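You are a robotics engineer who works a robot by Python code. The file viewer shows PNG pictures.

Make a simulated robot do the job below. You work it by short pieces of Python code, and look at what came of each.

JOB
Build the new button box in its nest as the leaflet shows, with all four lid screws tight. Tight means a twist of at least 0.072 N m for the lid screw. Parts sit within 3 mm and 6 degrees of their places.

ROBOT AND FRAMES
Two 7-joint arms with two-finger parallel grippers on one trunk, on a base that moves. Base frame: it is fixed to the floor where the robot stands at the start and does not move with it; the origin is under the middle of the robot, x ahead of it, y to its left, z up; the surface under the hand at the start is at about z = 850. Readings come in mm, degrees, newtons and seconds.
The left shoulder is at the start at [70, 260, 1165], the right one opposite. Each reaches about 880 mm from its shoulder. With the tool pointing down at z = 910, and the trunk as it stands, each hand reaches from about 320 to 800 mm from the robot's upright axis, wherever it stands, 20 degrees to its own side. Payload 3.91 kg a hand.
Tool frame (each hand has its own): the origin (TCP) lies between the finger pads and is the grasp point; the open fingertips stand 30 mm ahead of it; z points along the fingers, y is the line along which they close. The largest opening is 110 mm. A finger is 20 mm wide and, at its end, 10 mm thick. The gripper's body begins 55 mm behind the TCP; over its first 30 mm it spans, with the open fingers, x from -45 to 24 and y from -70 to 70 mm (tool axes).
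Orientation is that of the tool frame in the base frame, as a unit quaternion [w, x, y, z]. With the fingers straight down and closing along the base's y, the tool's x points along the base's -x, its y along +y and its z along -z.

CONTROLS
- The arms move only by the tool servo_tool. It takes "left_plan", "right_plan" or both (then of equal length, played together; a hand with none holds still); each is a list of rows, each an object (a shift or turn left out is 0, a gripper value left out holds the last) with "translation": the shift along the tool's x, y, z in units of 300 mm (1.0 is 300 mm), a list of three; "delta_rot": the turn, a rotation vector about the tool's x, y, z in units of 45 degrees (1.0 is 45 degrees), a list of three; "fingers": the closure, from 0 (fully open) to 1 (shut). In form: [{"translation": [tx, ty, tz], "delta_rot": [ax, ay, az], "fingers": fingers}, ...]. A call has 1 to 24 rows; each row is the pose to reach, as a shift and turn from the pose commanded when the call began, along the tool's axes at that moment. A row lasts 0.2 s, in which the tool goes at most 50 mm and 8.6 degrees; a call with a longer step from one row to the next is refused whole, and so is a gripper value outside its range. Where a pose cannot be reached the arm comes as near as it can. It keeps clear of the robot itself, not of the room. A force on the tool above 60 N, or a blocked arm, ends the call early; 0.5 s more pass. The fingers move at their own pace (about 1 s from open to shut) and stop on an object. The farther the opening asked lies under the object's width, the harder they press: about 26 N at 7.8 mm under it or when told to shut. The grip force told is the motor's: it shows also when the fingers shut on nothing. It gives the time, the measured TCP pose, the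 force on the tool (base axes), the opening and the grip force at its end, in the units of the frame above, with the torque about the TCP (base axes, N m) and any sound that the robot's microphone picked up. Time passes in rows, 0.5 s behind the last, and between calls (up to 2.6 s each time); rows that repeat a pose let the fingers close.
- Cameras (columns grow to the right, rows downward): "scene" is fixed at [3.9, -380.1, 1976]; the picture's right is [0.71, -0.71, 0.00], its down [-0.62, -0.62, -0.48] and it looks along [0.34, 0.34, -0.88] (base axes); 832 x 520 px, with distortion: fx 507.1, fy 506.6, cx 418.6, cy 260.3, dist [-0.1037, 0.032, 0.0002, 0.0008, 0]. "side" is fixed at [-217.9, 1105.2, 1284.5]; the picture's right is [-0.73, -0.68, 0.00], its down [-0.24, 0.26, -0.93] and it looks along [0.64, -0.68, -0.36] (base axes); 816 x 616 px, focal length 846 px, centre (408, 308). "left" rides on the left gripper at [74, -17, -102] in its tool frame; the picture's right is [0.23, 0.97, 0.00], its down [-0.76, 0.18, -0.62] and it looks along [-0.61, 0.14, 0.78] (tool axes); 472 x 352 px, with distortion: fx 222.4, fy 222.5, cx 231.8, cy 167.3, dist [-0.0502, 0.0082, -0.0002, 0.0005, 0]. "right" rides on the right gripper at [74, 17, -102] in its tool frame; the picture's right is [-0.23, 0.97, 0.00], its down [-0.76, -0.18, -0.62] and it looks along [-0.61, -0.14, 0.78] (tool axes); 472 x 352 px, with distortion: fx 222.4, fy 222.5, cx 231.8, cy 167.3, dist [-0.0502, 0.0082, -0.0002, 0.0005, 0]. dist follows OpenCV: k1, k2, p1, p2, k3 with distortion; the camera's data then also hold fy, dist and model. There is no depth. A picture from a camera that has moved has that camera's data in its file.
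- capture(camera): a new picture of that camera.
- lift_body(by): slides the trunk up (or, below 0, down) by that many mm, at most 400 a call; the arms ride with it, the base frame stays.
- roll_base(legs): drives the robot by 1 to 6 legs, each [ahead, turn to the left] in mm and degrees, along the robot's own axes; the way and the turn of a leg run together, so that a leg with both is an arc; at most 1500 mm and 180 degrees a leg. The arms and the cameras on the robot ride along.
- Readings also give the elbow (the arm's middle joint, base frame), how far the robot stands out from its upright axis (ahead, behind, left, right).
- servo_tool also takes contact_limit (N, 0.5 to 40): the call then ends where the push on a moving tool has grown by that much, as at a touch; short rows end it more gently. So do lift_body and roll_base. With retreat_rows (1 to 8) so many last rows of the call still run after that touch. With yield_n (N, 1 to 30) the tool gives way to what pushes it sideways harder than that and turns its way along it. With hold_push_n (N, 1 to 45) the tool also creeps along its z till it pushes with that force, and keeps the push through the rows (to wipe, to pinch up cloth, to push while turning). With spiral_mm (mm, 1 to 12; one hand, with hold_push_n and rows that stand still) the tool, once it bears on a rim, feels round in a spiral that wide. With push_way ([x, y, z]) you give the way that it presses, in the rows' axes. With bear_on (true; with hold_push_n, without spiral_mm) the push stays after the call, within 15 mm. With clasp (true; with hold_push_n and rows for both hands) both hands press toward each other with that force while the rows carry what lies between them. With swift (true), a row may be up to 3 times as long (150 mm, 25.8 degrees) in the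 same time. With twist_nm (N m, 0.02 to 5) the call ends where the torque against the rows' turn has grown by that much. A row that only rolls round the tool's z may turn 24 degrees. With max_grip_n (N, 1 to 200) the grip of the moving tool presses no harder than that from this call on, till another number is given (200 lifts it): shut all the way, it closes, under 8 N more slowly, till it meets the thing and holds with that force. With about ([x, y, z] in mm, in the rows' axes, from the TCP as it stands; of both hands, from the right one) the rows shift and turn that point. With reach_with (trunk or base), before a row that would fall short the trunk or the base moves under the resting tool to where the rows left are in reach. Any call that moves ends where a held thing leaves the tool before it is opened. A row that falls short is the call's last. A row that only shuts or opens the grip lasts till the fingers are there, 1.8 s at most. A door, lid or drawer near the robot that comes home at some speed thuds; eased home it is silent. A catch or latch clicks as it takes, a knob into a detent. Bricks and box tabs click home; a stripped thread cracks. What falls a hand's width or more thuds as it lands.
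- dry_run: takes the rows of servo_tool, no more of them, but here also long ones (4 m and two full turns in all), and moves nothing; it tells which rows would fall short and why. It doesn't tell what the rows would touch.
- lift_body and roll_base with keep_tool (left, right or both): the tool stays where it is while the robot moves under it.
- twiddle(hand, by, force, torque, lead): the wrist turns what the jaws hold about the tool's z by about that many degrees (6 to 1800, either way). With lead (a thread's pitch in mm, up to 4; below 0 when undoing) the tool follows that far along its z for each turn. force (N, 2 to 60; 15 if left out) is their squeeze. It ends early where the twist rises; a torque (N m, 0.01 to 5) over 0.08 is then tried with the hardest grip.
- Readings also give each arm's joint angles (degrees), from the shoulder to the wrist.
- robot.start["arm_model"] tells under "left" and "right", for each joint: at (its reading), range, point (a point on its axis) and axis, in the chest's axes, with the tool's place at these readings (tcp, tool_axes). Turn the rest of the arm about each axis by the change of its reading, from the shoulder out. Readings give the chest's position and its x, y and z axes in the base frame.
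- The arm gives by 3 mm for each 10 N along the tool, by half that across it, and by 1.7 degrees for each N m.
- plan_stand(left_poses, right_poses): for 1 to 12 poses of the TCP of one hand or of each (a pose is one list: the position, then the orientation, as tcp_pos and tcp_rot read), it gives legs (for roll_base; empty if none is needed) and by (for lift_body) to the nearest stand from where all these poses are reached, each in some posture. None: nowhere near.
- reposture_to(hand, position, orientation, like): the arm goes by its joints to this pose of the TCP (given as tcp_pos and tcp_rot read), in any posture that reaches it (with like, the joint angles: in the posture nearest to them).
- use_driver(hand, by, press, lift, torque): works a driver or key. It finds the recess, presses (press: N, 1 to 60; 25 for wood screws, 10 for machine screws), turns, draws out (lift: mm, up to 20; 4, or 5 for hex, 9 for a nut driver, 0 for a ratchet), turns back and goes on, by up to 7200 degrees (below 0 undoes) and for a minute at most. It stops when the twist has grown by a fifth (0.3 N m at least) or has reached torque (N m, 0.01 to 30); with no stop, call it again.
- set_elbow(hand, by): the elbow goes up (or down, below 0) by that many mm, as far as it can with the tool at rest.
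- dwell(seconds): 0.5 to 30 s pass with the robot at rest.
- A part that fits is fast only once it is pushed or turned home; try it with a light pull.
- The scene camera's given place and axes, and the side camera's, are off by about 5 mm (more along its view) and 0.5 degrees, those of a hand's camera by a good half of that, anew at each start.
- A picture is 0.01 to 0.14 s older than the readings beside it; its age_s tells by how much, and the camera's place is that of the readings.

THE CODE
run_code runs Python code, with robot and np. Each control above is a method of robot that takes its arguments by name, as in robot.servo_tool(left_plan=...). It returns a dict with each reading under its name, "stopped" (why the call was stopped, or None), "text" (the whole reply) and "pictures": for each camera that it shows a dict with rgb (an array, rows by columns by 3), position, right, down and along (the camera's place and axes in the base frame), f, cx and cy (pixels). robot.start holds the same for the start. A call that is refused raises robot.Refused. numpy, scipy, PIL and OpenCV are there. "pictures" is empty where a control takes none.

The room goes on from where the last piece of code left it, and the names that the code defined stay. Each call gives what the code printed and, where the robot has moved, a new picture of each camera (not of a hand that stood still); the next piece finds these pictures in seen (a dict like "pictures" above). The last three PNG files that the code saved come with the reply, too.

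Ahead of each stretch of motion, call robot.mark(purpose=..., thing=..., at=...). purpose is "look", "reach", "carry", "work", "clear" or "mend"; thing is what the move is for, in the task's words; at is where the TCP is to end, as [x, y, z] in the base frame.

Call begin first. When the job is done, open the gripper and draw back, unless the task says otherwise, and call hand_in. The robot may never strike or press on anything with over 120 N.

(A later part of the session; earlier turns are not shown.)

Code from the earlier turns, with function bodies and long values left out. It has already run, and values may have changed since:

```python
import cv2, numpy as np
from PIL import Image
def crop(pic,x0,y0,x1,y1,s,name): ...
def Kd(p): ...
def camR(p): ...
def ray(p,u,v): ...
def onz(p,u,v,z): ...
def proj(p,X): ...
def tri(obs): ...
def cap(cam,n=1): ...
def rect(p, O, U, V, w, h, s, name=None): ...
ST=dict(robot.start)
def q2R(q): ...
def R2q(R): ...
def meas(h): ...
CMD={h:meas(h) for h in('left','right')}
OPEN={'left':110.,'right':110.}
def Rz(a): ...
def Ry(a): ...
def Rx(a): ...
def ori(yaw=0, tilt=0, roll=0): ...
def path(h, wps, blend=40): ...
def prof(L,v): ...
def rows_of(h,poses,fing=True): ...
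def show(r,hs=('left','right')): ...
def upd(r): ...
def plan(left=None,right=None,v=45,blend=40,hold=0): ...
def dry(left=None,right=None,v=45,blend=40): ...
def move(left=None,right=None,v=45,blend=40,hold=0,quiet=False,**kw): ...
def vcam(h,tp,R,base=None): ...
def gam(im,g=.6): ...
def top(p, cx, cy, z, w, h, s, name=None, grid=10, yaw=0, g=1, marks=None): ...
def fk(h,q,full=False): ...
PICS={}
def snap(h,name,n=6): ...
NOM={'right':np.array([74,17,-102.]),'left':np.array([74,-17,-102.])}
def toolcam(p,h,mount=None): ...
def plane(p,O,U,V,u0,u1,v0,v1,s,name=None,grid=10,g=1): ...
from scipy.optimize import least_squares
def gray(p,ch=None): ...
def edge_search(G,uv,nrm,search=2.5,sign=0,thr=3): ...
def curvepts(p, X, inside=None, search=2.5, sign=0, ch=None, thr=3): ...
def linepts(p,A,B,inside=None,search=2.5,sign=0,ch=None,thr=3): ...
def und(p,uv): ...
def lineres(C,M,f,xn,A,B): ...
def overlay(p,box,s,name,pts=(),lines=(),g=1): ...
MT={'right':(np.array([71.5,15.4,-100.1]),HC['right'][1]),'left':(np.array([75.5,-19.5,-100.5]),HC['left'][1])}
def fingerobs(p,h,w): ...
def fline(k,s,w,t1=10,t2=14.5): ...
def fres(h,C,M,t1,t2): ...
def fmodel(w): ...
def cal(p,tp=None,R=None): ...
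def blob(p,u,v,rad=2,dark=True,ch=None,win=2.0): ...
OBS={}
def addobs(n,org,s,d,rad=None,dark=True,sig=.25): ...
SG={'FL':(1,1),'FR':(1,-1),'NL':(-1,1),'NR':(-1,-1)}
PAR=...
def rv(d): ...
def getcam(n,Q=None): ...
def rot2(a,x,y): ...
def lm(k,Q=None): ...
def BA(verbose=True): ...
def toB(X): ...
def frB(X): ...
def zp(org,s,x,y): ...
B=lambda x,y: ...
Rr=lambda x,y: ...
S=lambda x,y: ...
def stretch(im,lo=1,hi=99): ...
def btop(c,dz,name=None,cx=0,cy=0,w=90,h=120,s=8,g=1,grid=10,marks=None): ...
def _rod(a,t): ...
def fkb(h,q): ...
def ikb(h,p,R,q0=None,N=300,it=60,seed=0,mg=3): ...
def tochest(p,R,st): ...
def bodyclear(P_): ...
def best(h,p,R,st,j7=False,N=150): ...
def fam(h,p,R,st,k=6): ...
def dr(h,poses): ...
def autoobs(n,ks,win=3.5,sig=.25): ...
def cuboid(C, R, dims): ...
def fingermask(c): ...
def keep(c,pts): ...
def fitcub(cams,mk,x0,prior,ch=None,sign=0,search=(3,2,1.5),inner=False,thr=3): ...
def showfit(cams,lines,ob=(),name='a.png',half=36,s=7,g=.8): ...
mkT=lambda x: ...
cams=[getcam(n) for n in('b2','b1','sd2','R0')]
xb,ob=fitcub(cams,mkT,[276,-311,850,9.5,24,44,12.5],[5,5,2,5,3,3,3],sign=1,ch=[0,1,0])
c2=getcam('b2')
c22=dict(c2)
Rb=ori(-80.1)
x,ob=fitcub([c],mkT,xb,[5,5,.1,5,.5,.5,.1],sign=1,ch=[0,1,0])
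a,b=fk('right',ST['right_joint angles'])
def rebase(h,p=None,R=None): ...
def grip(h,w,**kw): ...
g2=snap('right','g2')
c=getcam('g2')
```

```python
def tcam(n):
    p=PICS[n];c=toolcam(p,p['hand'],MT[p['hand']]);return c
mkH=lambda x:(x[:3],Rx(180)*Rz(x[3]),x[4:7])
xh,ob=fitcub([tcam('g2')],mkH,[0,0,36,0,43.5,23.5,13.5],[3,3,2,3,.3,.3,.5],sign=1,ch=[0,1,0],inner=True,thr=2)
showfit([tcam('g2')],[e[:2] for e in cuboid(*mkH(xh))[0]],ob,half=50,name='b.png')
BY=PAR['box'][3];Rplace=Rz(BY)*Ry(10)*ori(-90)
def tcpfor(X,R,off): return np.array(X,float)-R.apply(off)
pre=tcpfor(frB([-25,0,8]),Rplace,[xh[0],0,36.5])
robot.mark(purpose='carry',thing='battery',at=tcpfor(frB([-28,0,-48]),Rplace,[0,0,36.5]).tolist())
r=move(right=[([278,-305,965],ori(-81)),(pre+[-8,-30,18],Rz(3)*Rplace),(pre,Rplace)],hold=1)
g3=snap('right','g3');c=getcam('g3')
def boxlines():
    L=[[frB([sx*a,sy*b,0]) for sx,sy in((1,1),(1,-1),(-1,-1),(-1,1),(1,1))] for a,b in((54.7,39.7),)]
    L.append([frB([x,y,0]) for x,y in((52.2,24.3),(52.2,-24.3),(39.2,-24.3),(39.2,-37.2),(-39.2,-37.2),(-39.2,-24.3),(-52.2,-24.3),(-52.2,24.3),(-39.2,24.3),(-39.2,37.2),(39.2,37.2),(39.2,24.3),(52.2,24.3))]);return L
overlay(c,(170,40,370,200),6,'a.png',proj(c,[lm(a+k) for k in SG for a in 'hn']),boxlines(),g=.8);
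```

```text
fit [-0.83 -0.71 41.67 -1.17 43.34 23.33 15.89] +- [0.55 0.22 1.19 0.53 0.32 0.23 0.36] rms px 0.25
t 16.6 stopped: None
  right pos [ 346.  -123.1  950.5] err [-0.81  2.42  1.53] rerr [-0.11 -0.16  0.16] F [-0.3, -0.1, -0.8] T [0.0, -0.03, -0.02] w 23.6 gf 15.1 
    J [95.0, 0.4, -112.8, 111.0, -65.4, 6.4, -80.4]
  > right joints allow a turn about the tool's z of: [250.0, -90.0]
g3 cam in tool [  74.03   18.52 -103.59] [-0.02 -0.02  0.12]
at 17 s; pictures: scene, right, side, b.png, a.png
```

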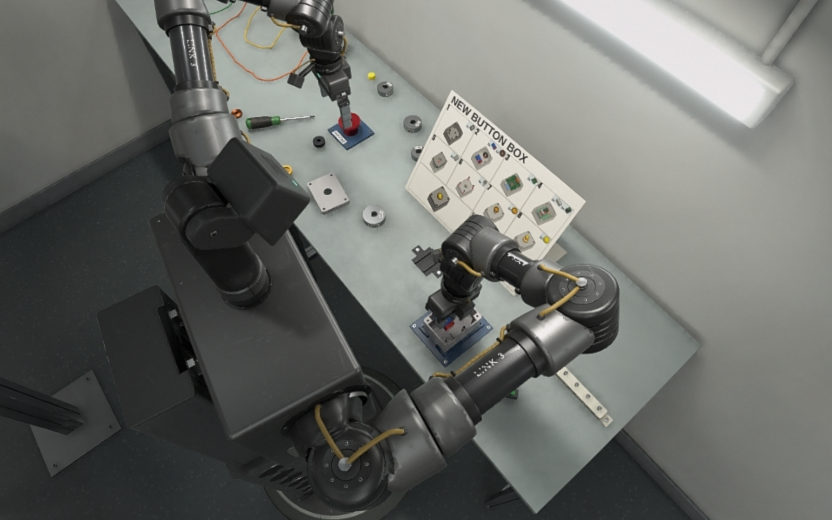

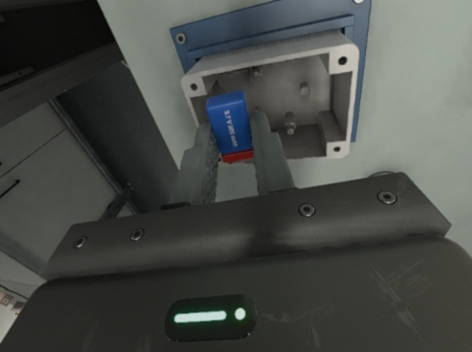

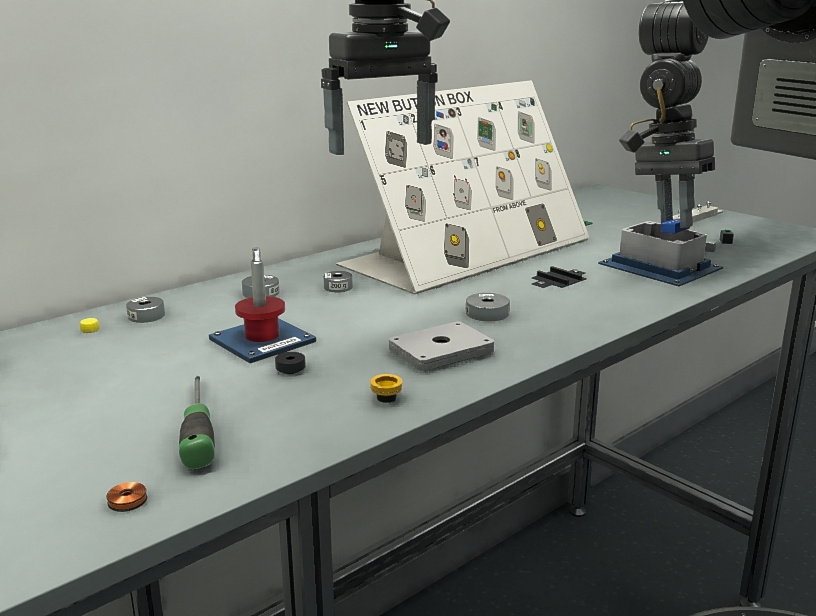

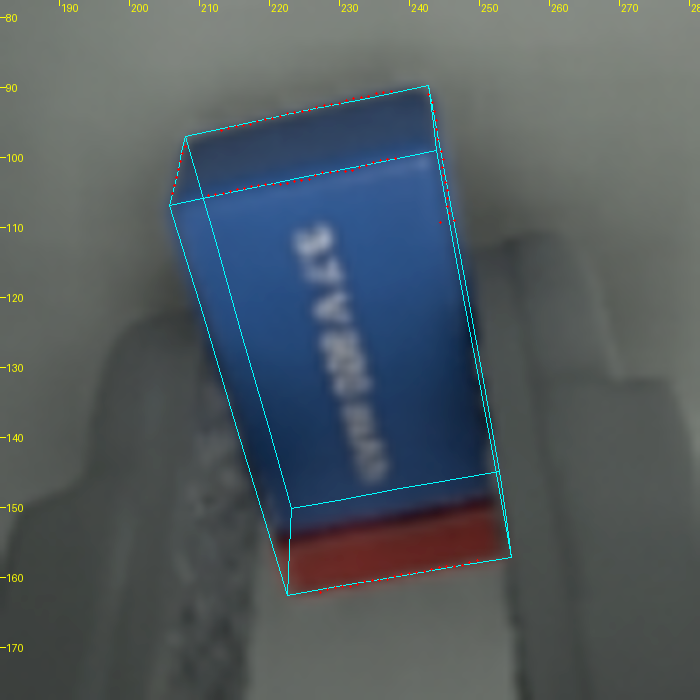

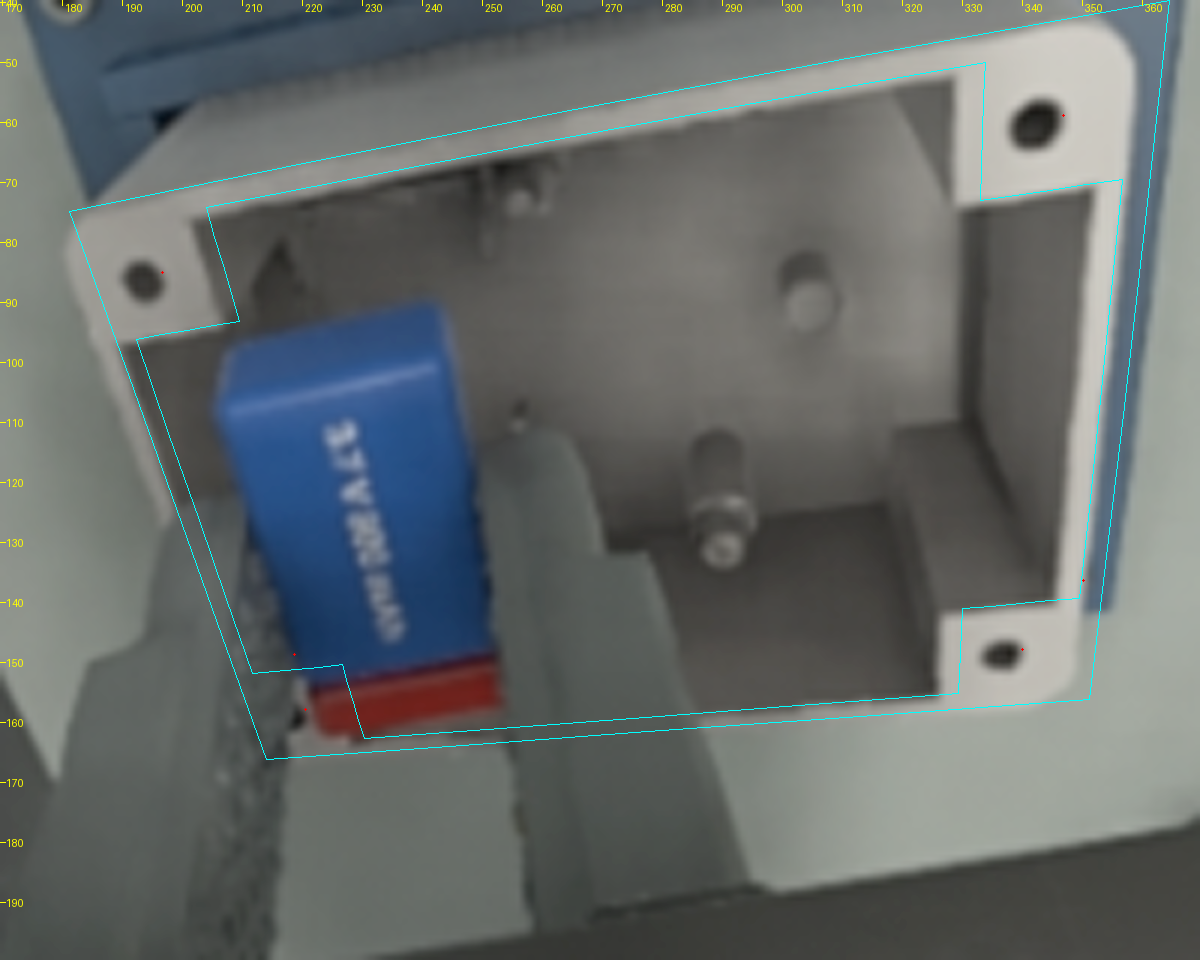

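```python
sd3=snap('side','sd3',4)
autoobs('g3',['hNL','hFR','hFL','nNL'],win=6)
BA(False);print({k:PAR[k] for k in('box','ab','nest','Pb1','Pb2','Pg3','Mright')})
c=getcam('g3')
GEO=dict(ix=52.2,iy=37.2,px=39.2,py=24.3,fl=-50.5)
def rimedges(G):
    ix,iy,px,py=G['ix'],G['iy'],G['px'],G['py'];E=[]
    for s in(1,-1):
        E.append(([s*ix,-py+3,0],[s*ix,py-3,0],[0,0,0]));E.append(([-px+3,s*iy,0],[px-3,s*iy,0],[0,0,0]))
        for t in(1,-1):
            E.append(([s*px,t*(py+2),0],[s*px,t*(iy-2),0],[0,t*30,0]));E.append(([s*(px+2),t*py,0],[s*(ix-2),t*py,0],[s*45,0,0]))
    return E
for n in('b1','b2','g3'):
    cc=getcam(n);out=[]
    for A,B_,I in rimedges(GEO):
        pts=keep(cc,linepts(cc,frB(A),frB(B_),frB(I),2,1,thr=6))
        if len(pts)>3:
            X=toB([onz(cc,u,v,PAR['box'][2]) for u,v in pts]);k=0 if A[0]==B_[0] else 1;out.append('%s%.1f:%.2f'%('xy'[k],A[k],np.median(X[:,k])))
    print(n,out)
cc=dict(c);cc['rgb']=np.clip((c['rgb'].astype(float)-30)*2.6,0,255).astype(np.uint8)
Image.fromarray(np.hstack([btop(cc,z,s=6,w=84) for z in(-50.5,-40,-30)])).save('a.png')
def handpose(n):
    p=PICS[n];d=PAR.get('P'+n,p.get('d',np.zeros(6)));return p['tcp']+d[:3],rv(d[3:])*p['R']
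def intool(c,tp,R):
    q=dict(c);M=R.inv().as_matrix()@camR(c);q.update(position=R.inv().apply(c['position']-tp),right=M[:,0],down=M[:,1],along=M[:,2]);q.pop('M',None);return q
cs3=intool(getcam('sd3'),*handpose('g3'))
xh,ob=fitcub([tcam('g3'),tcam('g2')],mkH,[0,0,37,0,44,24,14],[3,3,2,3,.1,.1,.5],sign=0,ch=[0,0,1],inner=False,thr=2)
showfit([tcam('g3'),cs3],[e[:2] for e in cuboid(*mkH([0,0,37,0,44,24,14]))[0]]+fmodel(23.6),[],half=50,name='b.png')
```

```text
g3 {'hNL': ((-3.4), (1.3)), 'hFR': ((-3.3), (0.8)), 'hFL': ((-4.5), (1.3)), 'nNL': ((-2.7), (1.7))}
{'box': array([ 364.6 , -128.14,  905.33,   -5.92]), 'ab': array([46.37, 31.18]), 'nest': array([ 364.68, -128.16,  854.72,   -5.89,   66.19,   56.04]), 'Pb1': array([-0.22,  0.47, -0.44, -0.01, -0.04, -0.03]), 'Pb2': array([-0.62,  0.08, -0.08, -0.02,  0.02, -0.01]), 'Pg3': array([ 1.66,  0.05, -0.23,  0.01, -0.03, -0.03]), 'Mright': array([  70.79,   15.97, -101.71,    0.03,    0.09,    0.13])}
b1 ['x52.2:52.00', 'y37.2:37.23', 'x39.2:39.01', 'y24.3:24.46', 'x39.2:39.03', 'y-24.3:-24.46', 'y-37.2:-37.19', 'x-39.2:-38.91', 'y-24.3:-24.63']
b2 ['x52.2:51.76', 'y37.2:37.21', 'x39.2:38.84', 'y24.3:24.48', 'x39.2:38.82', 'y-24.3:-24.51', 'y-37.2:-36.97', 'x-39.2:-39.42', 'y-24.3:-24.80']
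g3 ['x52.2:51.85', 'y37.2:36.91', 'x39.2:38.94', 'y24.3:24.28', 'x39.2:38.90', 'y-24.3:-24.33', 'x-52.2:-52.07', 'y-37.2:-37.12', 'x-39.2:-38.92', 'y24.3:24.40']
fit [-0.11  0.07 39.34  0.11 43.99 24.   14.  ] +- [0.29 0.16 0.78 0.56 0.1  0.09 0.4 ] rms px 0.34
at 17 s; pictures: a.png, b.png
```

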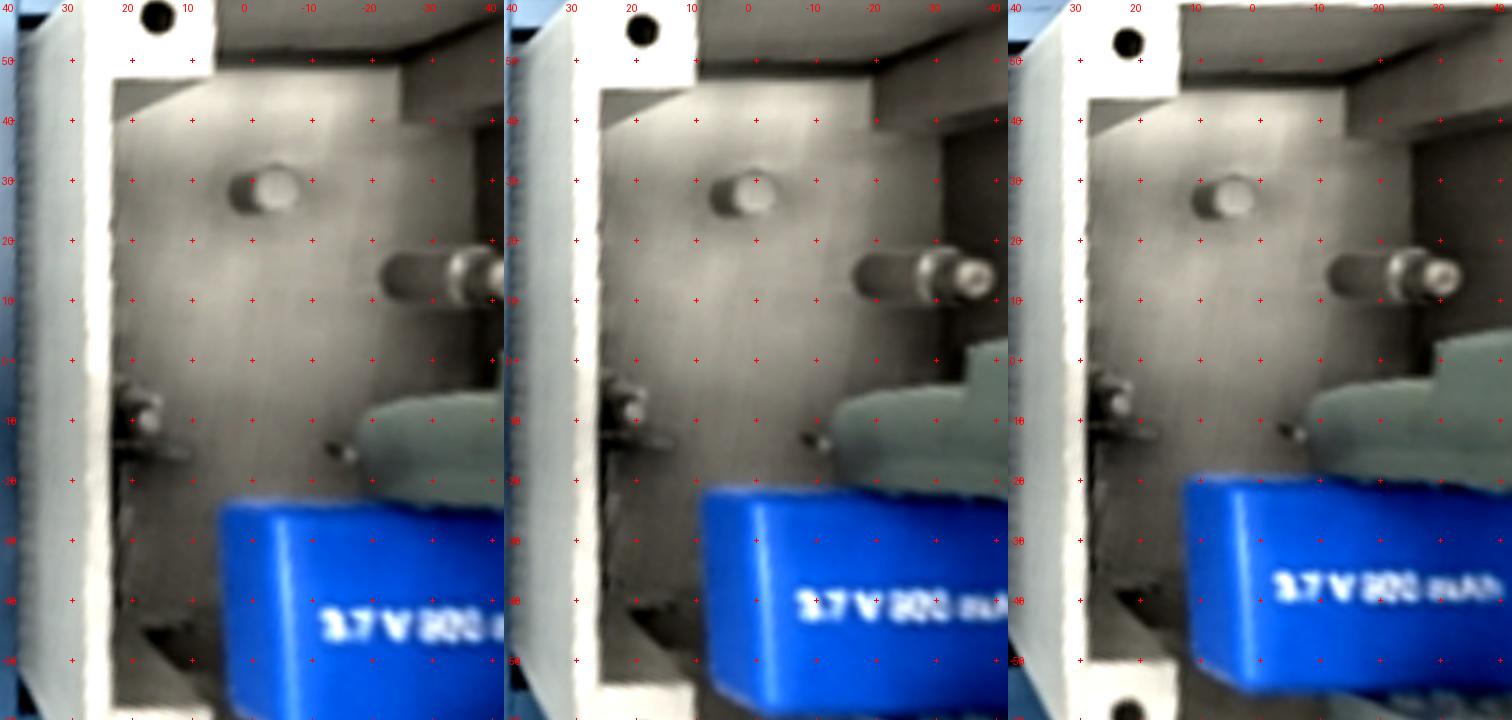

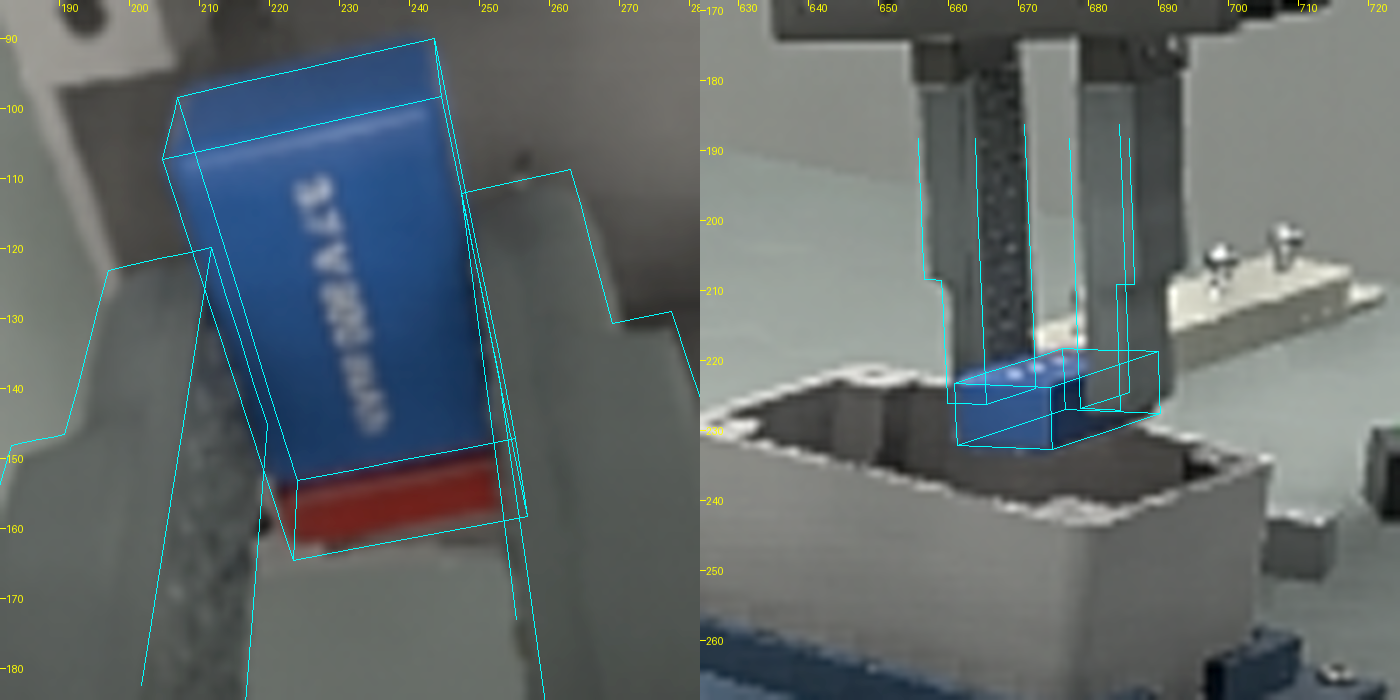

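```python
GEO.update(ix=51.95,iy=37.1,px=38.95,py=24.42)
def fkpos(h): a,b=fk(h,ST[h+'_joint angles']);return np.array(ST['chest axes']).T@a+ST['chest position']
def locate(n,ks=None,edges=True,name='a.png',extra=None,pos_sig=1.5,win=6,zoom=None):
    p=PICS[n];h=p['hand'];d=np.zeros(6);Q=dict(PAR)
    def cam(d): Q['P'+n]=d;return getcam(n,Q)
    c=cam(d);fm=fingermask(c);ob=[]
    T={k:(lm(k),2.2 if k[0]=='h' else 1.5) for k in (ks if ks is not None else ['h'+k for k in SG])};T.update(extra or {})
    for k,(X,rad) in T.items():
        u,v=proj(c,X)[0]
        if not(8<u<464 and 8<v<225-u*.16 if h=='right' else 8<u<464 and 8<v<168+u*.16) or fm[int(v),int(u)]: continue
        ob.append((k,X,blob(p,u,v,max(1,rad*c['f']/((X-c['position'])@c['along'])),win=win)))
    xy=und(p,[o[2] for o in ob])[:,:2];XX=np.array([o[1] for o in ob]);eo=[]
    def f(d):
        c=cam(d);X=(XX-c['position'])@c['M'];r=[((X[:,:2]/X[:,2:]-xy)*c['f']/.25).ravel()]
        r+=[lineres(c['position'],c['M'],c['f'],xn,A,B_)/(.3*np.sqrt(len(xn))) for A,B_,xn,_ in eo]
        return np.r_[np.concatenate(r),d/([pos_sig]*3+[.15]*3)]
    d=least_squares(f,d,loss='cauchy',f_scale=3).x
    if edges:
        c=cam(d)
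        for A,B_,I in rimedges(GEO):
            pts=keep(c,linepts(c,frB(A),frB(B_),frB(I),1.2,1,thr=8))
            if len(pts)>5: eo.append((frB(A),frB(B_),und(p,pts),pts))
        d=least_squares(f,d,loss='cauchy',f_scale=1.5).x
    p['d']=d;c=cam(d);p['cal']={k:v for k,v in c.items() if k!='cal'};e=f(d)[:2*len(ob)].reshape(-1,2)*.25
    tp,R=p['tcp']+d[:3],rv(d[3:])*p['R']
    print(n,'corr',d,'res',{o[0]:round(float(np.linalg.norm(x)),2) for o,x in zip(ob,e)},'edges',len(eo),'\n   true-cmd',tp-p['cmd'][0],np.degrees((R*p['cmd'][1].inv()).as_rotvec()),'true-fk',tp-fkpos(h),'true-camread',tp-(p['position']-p['R'].apply(NOM[h])),'\n   tcp in box',toB(tp))
    if name:
        uv=proj(c,[lm('h'+k) for k in SG]);b=zoom or (int(max(0,uv[:,0].min()-22)),int(max(0,uv[:,1].min()-22)),int(min(472,uv[:,0].max()+22)),int(min(240,uv[:,1].max()+18)))
        overlay(c,b,max(2,min(8,1300//(b[2]-b[0]))),name,[o[2] for o in ob]+[q for o in eo for q in o[3]],[],.65)
    return tp,R
tp,R=locate('g3',['hNL','hFR','hFL','nNL'],name=None);rebase('right',tp,R)
BY=PAR['box'][3];Rplace=Rz(BY)*Ry(10)*ori(-90);offB=np.array([.5,0,37.5])
r=move(right=[(tcpfor(frB([-26.5,0,-20]),Rplace,offB),Rplace),(tcpfor(frB([-28,0,-40]),Rplace,offB),Rplace)],v=15,hold=1)
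snap('right','g4');tp,R=locate('g4',['hNL','hFR','hFL','nNL']);print('battery bottom',toB(tp+R.apply(offB)))
```

```text
g3 corr [ 1.67  0.12 -0.18 -0.02 -0.04 -0.02] res {'hNL': 0.12, 'hFR': 0.09, 'hFL': 0.11, 'nNL': 0.04} edges 10 
   true-cmd [0.85 2.55 1.34] [-0.13 -0.2   0.13] true-fk [ 1.01  1.04 -1.53] true-camread [-0.09  0.27 -1.5 ] 
   tcp in box [-17.37   3.39  44.98]
t 17.9 stopped: None
  right pos [ 340.  -129.4  901.9] err [-3.17 -2.98 -0.36] rerr [-0.15 -0.16 -0.33] F [0.4, 0.0, 1.7] T [-0.05, 0.0, 0.0] w 23.6 gf 15.4 
    J [89.6, -0.2, -117.6, 107.7, -62.6, 1.2, -83.0]
  > right joints allow a turn about the tool's z of: [260.0, -90.0]
g4 cam in tool [  74.46   17.63 -104.92] [-0.04 -0.08  0.01]
g4 corr [ 1.58  1.57 -1.13  0.03 -0.07 -0.13] res {'hNL': 0.32, 'hFL': 1.31, 'nNL': 0.18} edges 5 
   true-cmd [-1.59 -1.41 -1.49] [-0.12 -0.23 -0.47] true-fk [ 0.2   0.97 -0.86] true-camread [ 0.41  1.23 -3.9 ] 
   tcp in box [-22.93  -2.07  -4.56]
battery bottom [-29.28  -1.57 -41.52]
at 18 s; pictures: scene, right, side, a.png
```

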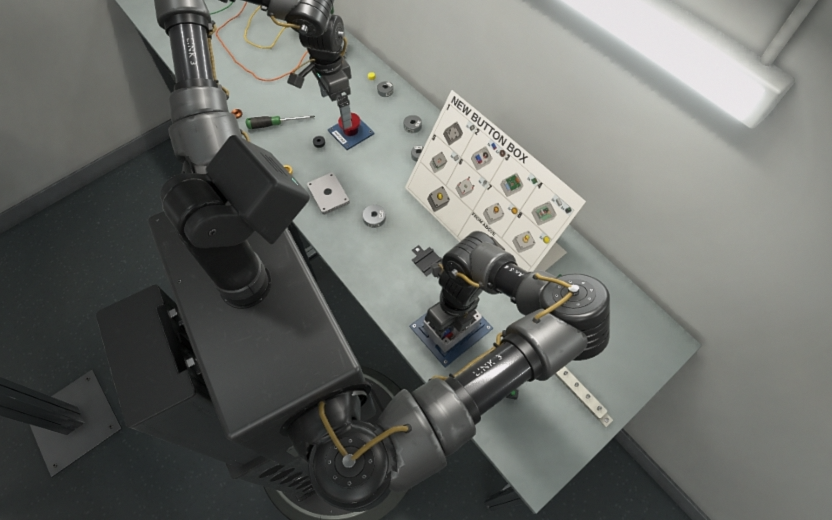

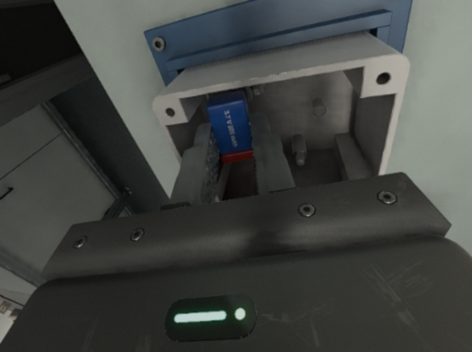

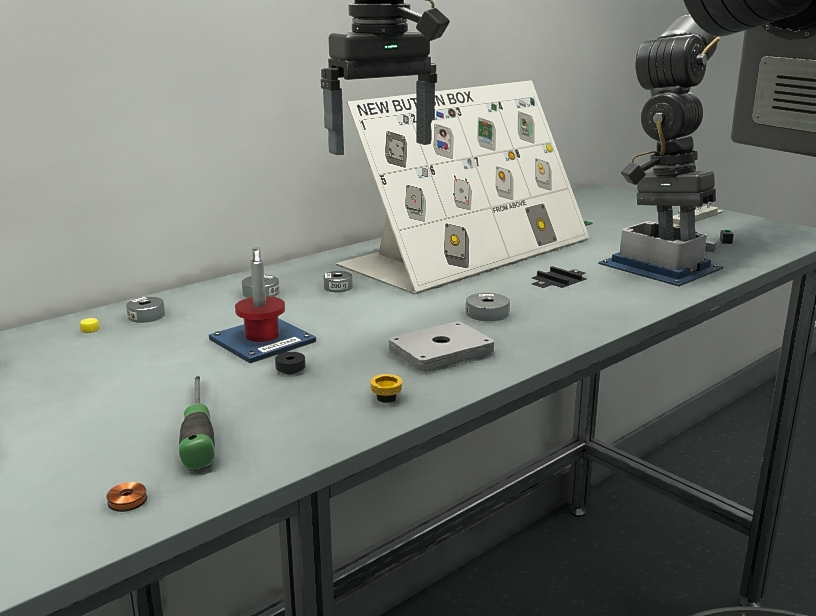

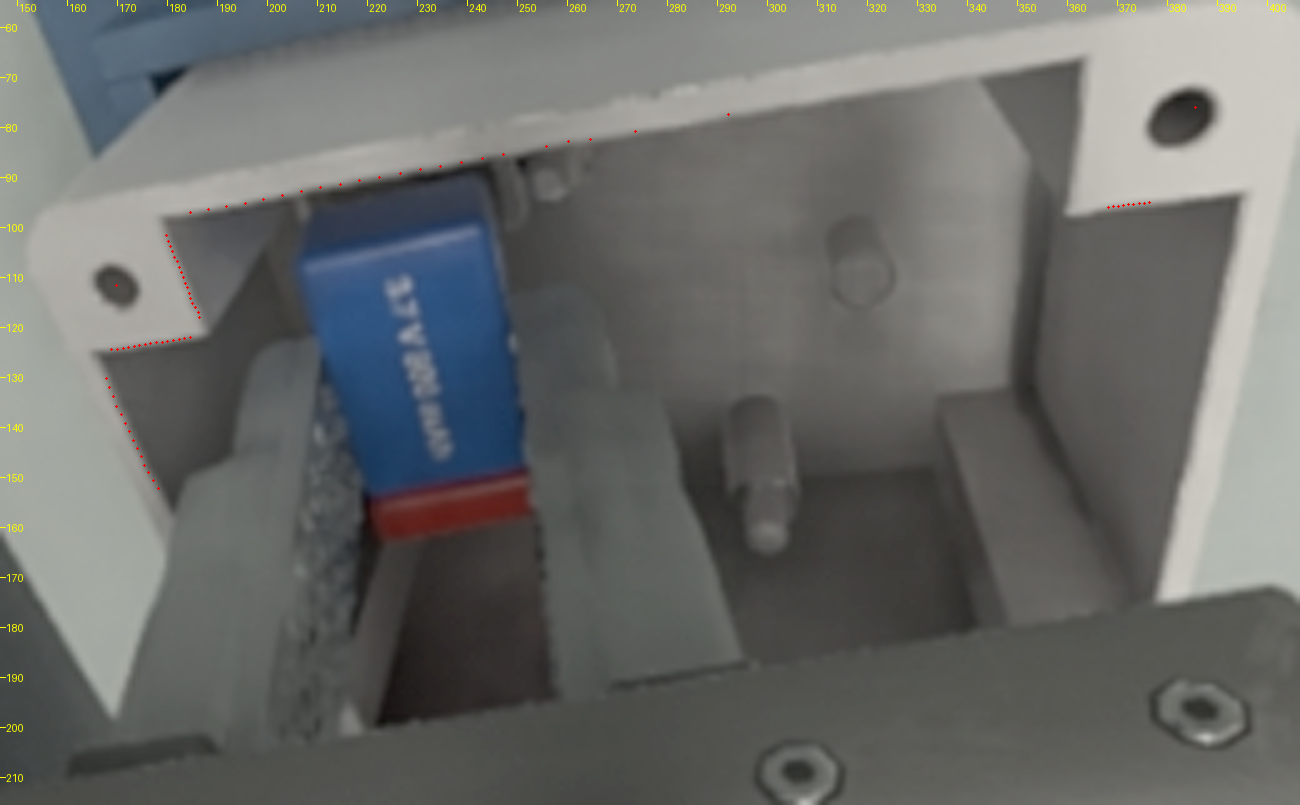

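```python
def circ(C,r,n=28,R=None):
    a=np.linspace(0,2*np.pi,n,endpoint=False);P_=np.c_[r*np.cos(a),r*np.sin(a),0*a]
    return np.array(C,float)+(P_ if R is None else R.apply(P_))
def fitcirc(c,C,r,search=2,sign=1,ch=None,thr=4,it=2,n=36,mask=True,rsig=10,sel=None):
    C=np.array(C,float);r0=r
    for _ in range(it):
        pts=curvepts(c,circ(C,r,n),C,search,sign,ch,thr)
        if mask: pts=keep(c,pts)
        if len(pts)<8: return None
        X=np.array([onz(c,u,v,C[2]) for u,v in pts])
        if sel is not None: m=sel(X-C);X=X[m];pts=pts[m]
        s=least_squares(lambda x:np.r_[(np.hypot(X[:,0]-x[0],X[:,1]-x[1])-x[2])/.2,(x[2]-r0)/rsig],[C[0],C[1],r],loss='cauchy');C[:2]=s.x[:2];r=s.x[2]
    return C,r,pts
def locate(n,ks=None,edges=True,name='a.png',extra=None,pos_sig=1.5,win=6,zoom=None):
    p=PICS[n];h=p['hand'];Q=dict(PAR);p.setdefault('fk',fkpos(h));d0=np.r_[.6*(p['fk']+FKO[h]-p['tcp']),0,0,0];d=d0.copy()
    def cam(d): Q['P'+n]=d;return getcam(n,Q)
    T={k:(lm(k),2.2 if k[0]=='h' else 1.5) for k in (ks if ks is not None else ['h'+k for k in SG])};T.update(extra or {});eo=[]
    def f(d):
        c=cam(d);X=(XX-c['position'])@c['M'];r=[((X[:,:2]/X[:,2:]-xy)*c['f']/.25).ravel()]
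        r+=[lineres(c['position'],c['M'],c['f'],xn,A,B_)/(.3*np.sqrt(len(xn))) for A,B_,xn,_ in eo]
        return np.r_[np.concatenate(r),(d-d0)/([pos_sig]*3+[.15]*3)]
    for it in range(2):
        c=cam(d);fm=fingermask(c);ob=[]
        for k,(X,rad) in T.items():
            u,v=proj(c,X)[0]
            if not(8<u<464 and 8<v<(228-u*.15 if h=='right' else 165+u*.15)) or fm[int(v),int(u)]: continue
            uv=blob(p,u,v,max(1,rad*c['f']/((X-c['position'])@c['along'])),win=win)
            if rad>2:
                fc=fitcirc(c,onz(c,*uv,X[2]),rad,thr=8,mask=False)
                if fc: uv=proj(c,fc[0])[0]
            ob.append((k,X,uv))
        xy=und(p,[o[2] for o in ob])[:,:2];XX=np.array([o[1] for o in ob]);d=least_squares(f,d,loss='soft_l1',f_scale=3).x
    if edges:
        c=cam(d)
        for A,B_,I in (rimedges(GEO) if edges is True else edges):
            pts=keep(c,linepts(c,frB(A),frB(B_),frB(I),1.6,1,thr=8))
            if len(pts)>5: eo.append((frB(A),frB(B_),und(p,pts),pts))
    d=least_squares(f,d,loss='cauchy',f_scale=1.5).x
    p['d']=d;p['holes']={o[0]:o[2] for o in ob};c=cam(d);p['cal']={k:v for k,v in c.items() if k!='cal'};e=f(d)[:2*len(ob)].reshape(-1,2)*.25
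    tp,R=p['tcp']+d[:3],rv(d[3:])*p['R']
    print(n,'corr',d,'res',{o[0]:round(float(np.linalg.norm(x)),2) for o,x in zip(ob,e)},'edges',len(eo),'\n   true-cmd',tp-p['cmd'][0],np.degrees((R*p['cmd'][1].inv()).as_rotvec()),'true-fk',tp-p['fk'],'tcp in box',toB(tp))
    if name:
        uv=proj(c,[lm('h'+k) for k in SG]);b=zoom or (int(max(0,uv[:,0].min()-22)),int(max(0,uv[:,1].min()-22)),int(min(472,uv[:,0].max()+22)),int(min(220,uv[:,1].max()+18)))
        overlay(c,b,max(2,min(7,1100//(b[2]-b[0]))),name,[o[2] for o in ob]+[q for o in eo for q in o[3]],[],.65)
    return tp,R
FKO={'right':np.array([.5,1,-1.]),'left':np.zeros(3)}
tp,R=locate('g4',['hNL','hFR','hFL','nNL'],name=None);print('battery bottom',toB(tp+R.apply(offB)))
c=PICS['g4']['cal'];pk=[frB([x,y,-44.5]) for x,y in((-14.1,12),(-14.1,23.8),(-41.6,23.8),(-41.6,12))]
overlay(c,(190,75,340,175),8,'a.png',[],[pk,circ(frB([27.7,0,-39]),3.5),circ(frB([13.8,-25.8,-30]),4)],.55);
```

```text
g4 corr [ 2.3   1.91 -0.11 -0.08 -0.09  0.04] res {'hNL': 0.28, 'hFL': 0.13, 'nNL': 0.1} edges 7 
   true-cmd [-0.87 -1.07 -0.47] [-0.23 -0.25 -0.29] true-fk [0.92 1.31 0.16] tcp in box [-22.25  -1.65  -3.54]
battery bottom [-28.58  -1.25 -40.5 ]
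at 18 s; pictures: a.png
```

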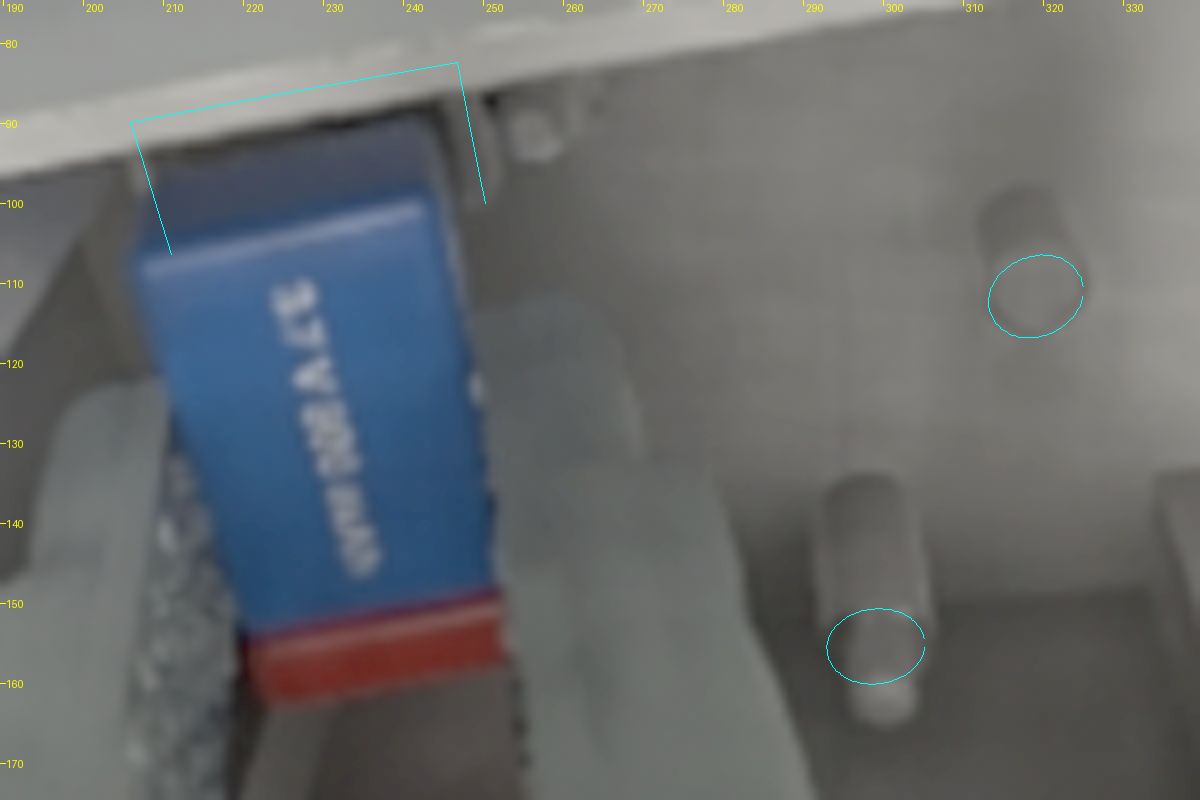

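```python
rebase('right',tp,R)
r=move(right=[(tcpfor(frB([-27.8,.2,-41.5]),Rplace,offB),Rplace),(tcpfor(frB([-27.9,.2,-46]),Rplace,offB),Rplace),(tcpfor(frB([-28.1,.2,-49.5]),Rplace,offB),Rplace)],v=2,hold=2,contact_limit=4)
snap('right','g5');tp,R=locate('g5',['hNL','hFR','hFL','nNL'],name=None);print('battery bottom',toB(tp+R.apply(offB)))
overlay(PICS['g5']['cal'],(160,70,310,190),8,'a.png',[],[pk],.55);
```

```text
t 19.1 stopped: stopped in row 3 (right hand): the force on the tool changed by as much as was asked; the commanded pose now lies on the row's line, as far along as the tool got
  right pos [ 340.  -129.2  901.8] err [-3.09 -2.99  9.04] rerr [-0.37 -0.07 -0.15] F [-0.3, -0.4, 0.1] T [-0.04, 0.01, -0.01] w 23.6 gf 15.3 
    J [89.6, -0.3, -117.6, 107.6, -62.7, 1.5, -83.3]
  > right joints allow a turn about the tool's z of: [260.0, -90.0]
  > stopped in row 3 (right hand): the force on the tool changed by as much as was asked; the commanded pose now lies on the row's line, as far along as the tool got
g5 cam in tool [  73.51   18.52 -104.3 ] [ 0.04  0.07 -0.07]
g5 corr [ 2.29  2.    0.08  0.04 -0.01  0.16] res {'hNL': 0.11, 'hFL': 0.12, 'nNL': 0.09} edges 7 
   true-cmd [2.29 2.   0.08] [ 0.04 -0.01  0.16] true-fk [1.58 1.52 0.32] tcp in box [-22.29  -1.36  -3.45]
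battery bottom [-28.72  -1.07 -40.4 ]
at 19 s; pictures: scene, side, a.png
```

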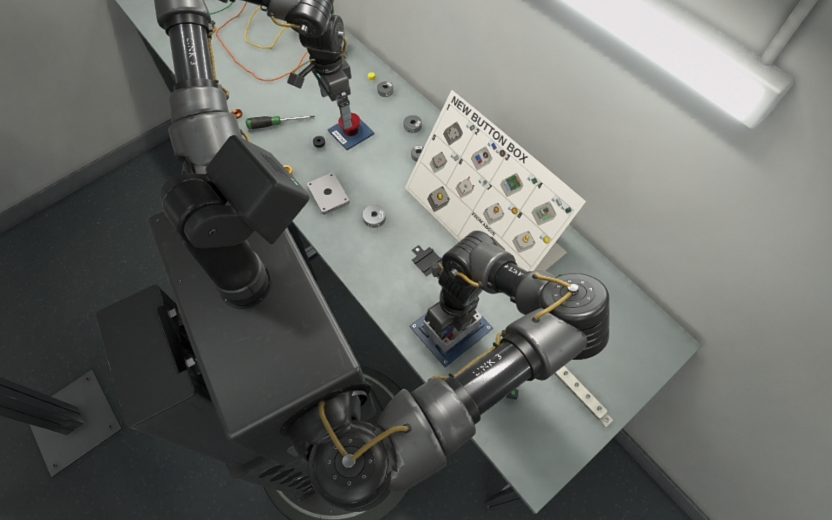

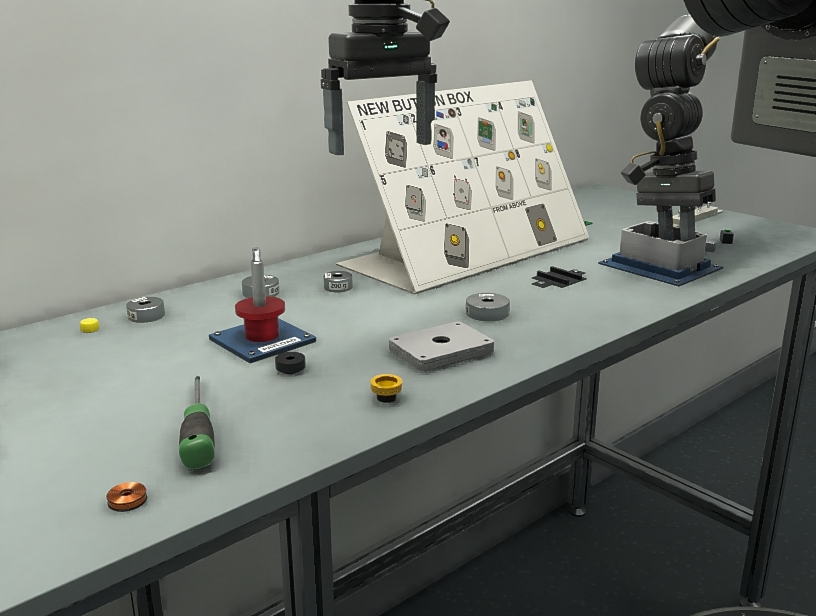

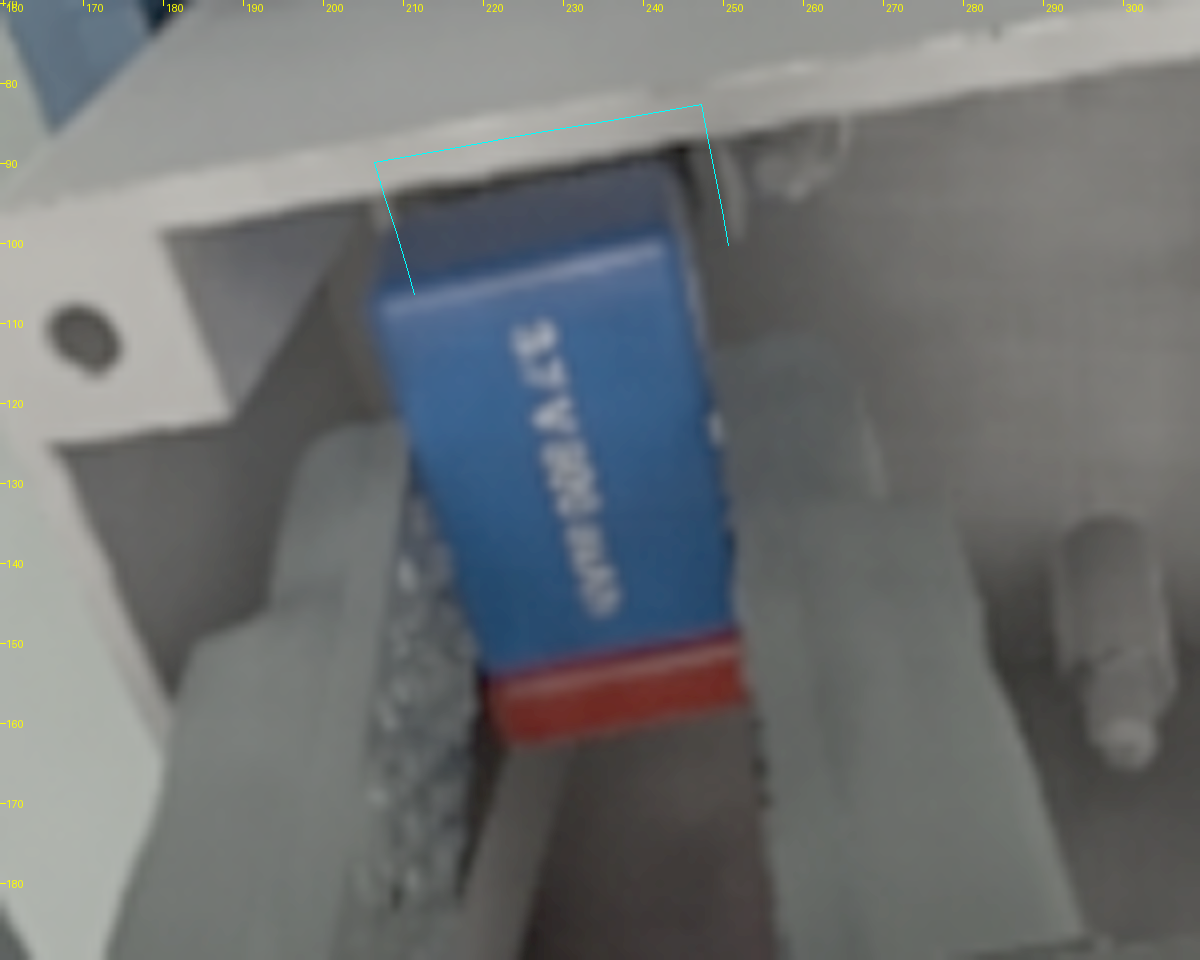

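```python
rebase('right',tp,R)
r=move(right=[(tcpfor(frB([-27.8,.5,-39.2]),Rplace,offB),Rplace)],v=2,hold=2)
snap('right','g6');tp,R=locate('g6',['hNL','hFR','hFL','nNL'],name=None);print('battery bottom',toB(tp+R.apply(offB)))
```

```text
t 19.9 stopped: None
  right pos [ 342.7 -127.4  902.6] err [-0.72 -1.45 -0.46] rerr [ 0.07  0.31 -0.02] F [-0.6, -0.7, 0.2] T [0.0, 0.03, -0.01] w 23.6 gf 15.2 
    J [89.6, -0.3, -117.5, 107.0, -62.5, 2.1, -83.8]
  > left_mean force: [-0.24, 0.06, -0.23]
  > right_mean force: [-0.33, 0.42, -0.48]
  > right joints allow a turn about the tool's z of: [260.0, -90.0]
g6 cam in tool [  74.03   18.04 -104.37] [0.03 0.04 0.12]
g6 corr [ 1.53  1.83  0.01 -0.02 -0.05  0.03] res {'hNL': 0.05, 'hFL': 0.42, 'nNL': 0.06} edges 7 
   true-cmd [ 0.81  0.38 -0.45] [0.05 0.26 0.  ] true-fk [1.55 1.82 0.65] tcp in box [-20.52   0.46  -2.72]
battery bottom [-27.2    0.97 -39.62]
at 20 s; pictures: scene, side
```

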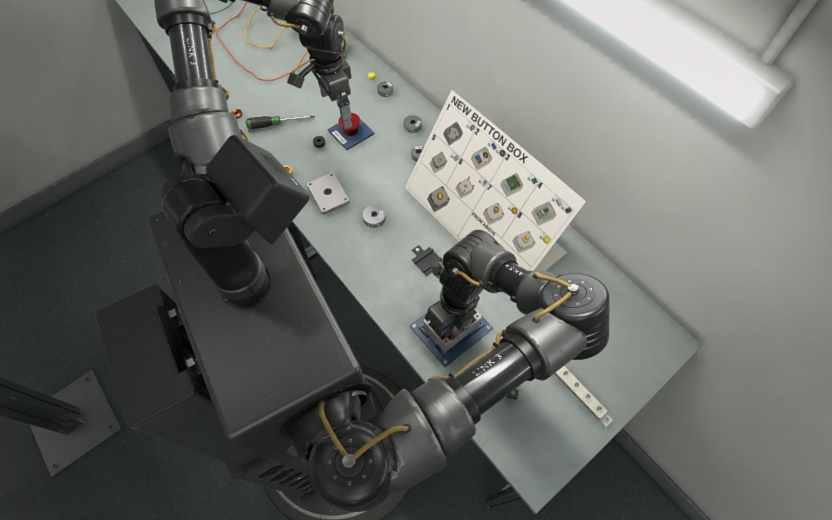

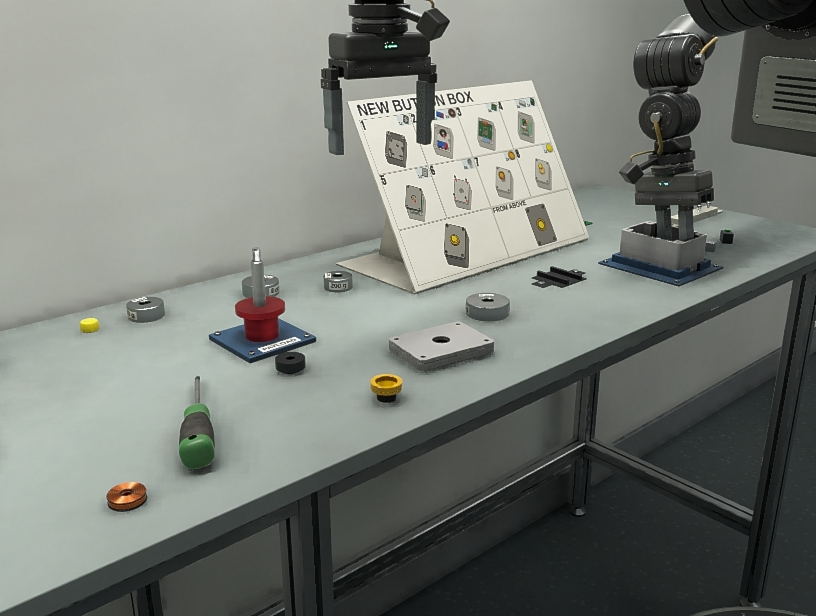

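```python
rebase('right',tp,R)
r=move(right=[(tcpfor(frB([-27.7,.5,-41]),Rplace,offB),Rplace),(tcpfor(frB([-27.8,.4,-45]),Rplace,offB),Rplace),(tcpfor(frB([-28.1,.4,-49.5]),Rplace,offB),Rplace)],v=2,hold=2,contact_limit=5)
snap('right','g7');tp,R=locate('g7',['hNL','hFR','hFL','nNL'],name=None);print('battery bottom',toB(tp+R.apply(offB)))
overlay(PICS['g7']['cal'],(160,70,310,190),8,'a.png',[],[pk],.55);
```

```text
t 21.2 stopped: stopped in row 4 (right hand): the force on the tool changed by as much as was asked; the commanded pose now lies on the row's line, as far along as the tool got
  right pos [ 343.  -128.2  900. ] err [-0.11 -2.18  7.24] rerr [ 0.53 -0.04 -0.07] F [0.0, -0.6, 0.6] T [0.05, 0.0, -0.02] w 23.6 gf 15.5 
    J [89.5, 0.1, -117.4, 107.4, -62.3, 1.5, -83.9]
  > right joints allow a turn about the tool's z of: [260.0, -90.0]
  > stopped in row 4 (right hand): the force on the tool changed by as much as was asked; the commanded pose now lies on the row's line, as far along as the tool got
g7 cam in tool [  74.45   14.98 -103.8 ] [ 0.   -0.04 -0.02]
g7 corr [ 0.71  2.15  1.62 -0.13 -0.08  0.1 ] res {'hNL': 0.13, 'hFL': 0.2, 'nNL': 0.15} edges 7 
   true-cmd [0.71 2.15 1.62] [-0.13 -0.08  0.1 ] true-fk [ 1.03  1.8  -0.06] tcp in box [-21.    -0.08  -3.71]
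battery bottom [-27.46   0.69 -40.64]
at 21 s; pictures: scene, side, a.png
```

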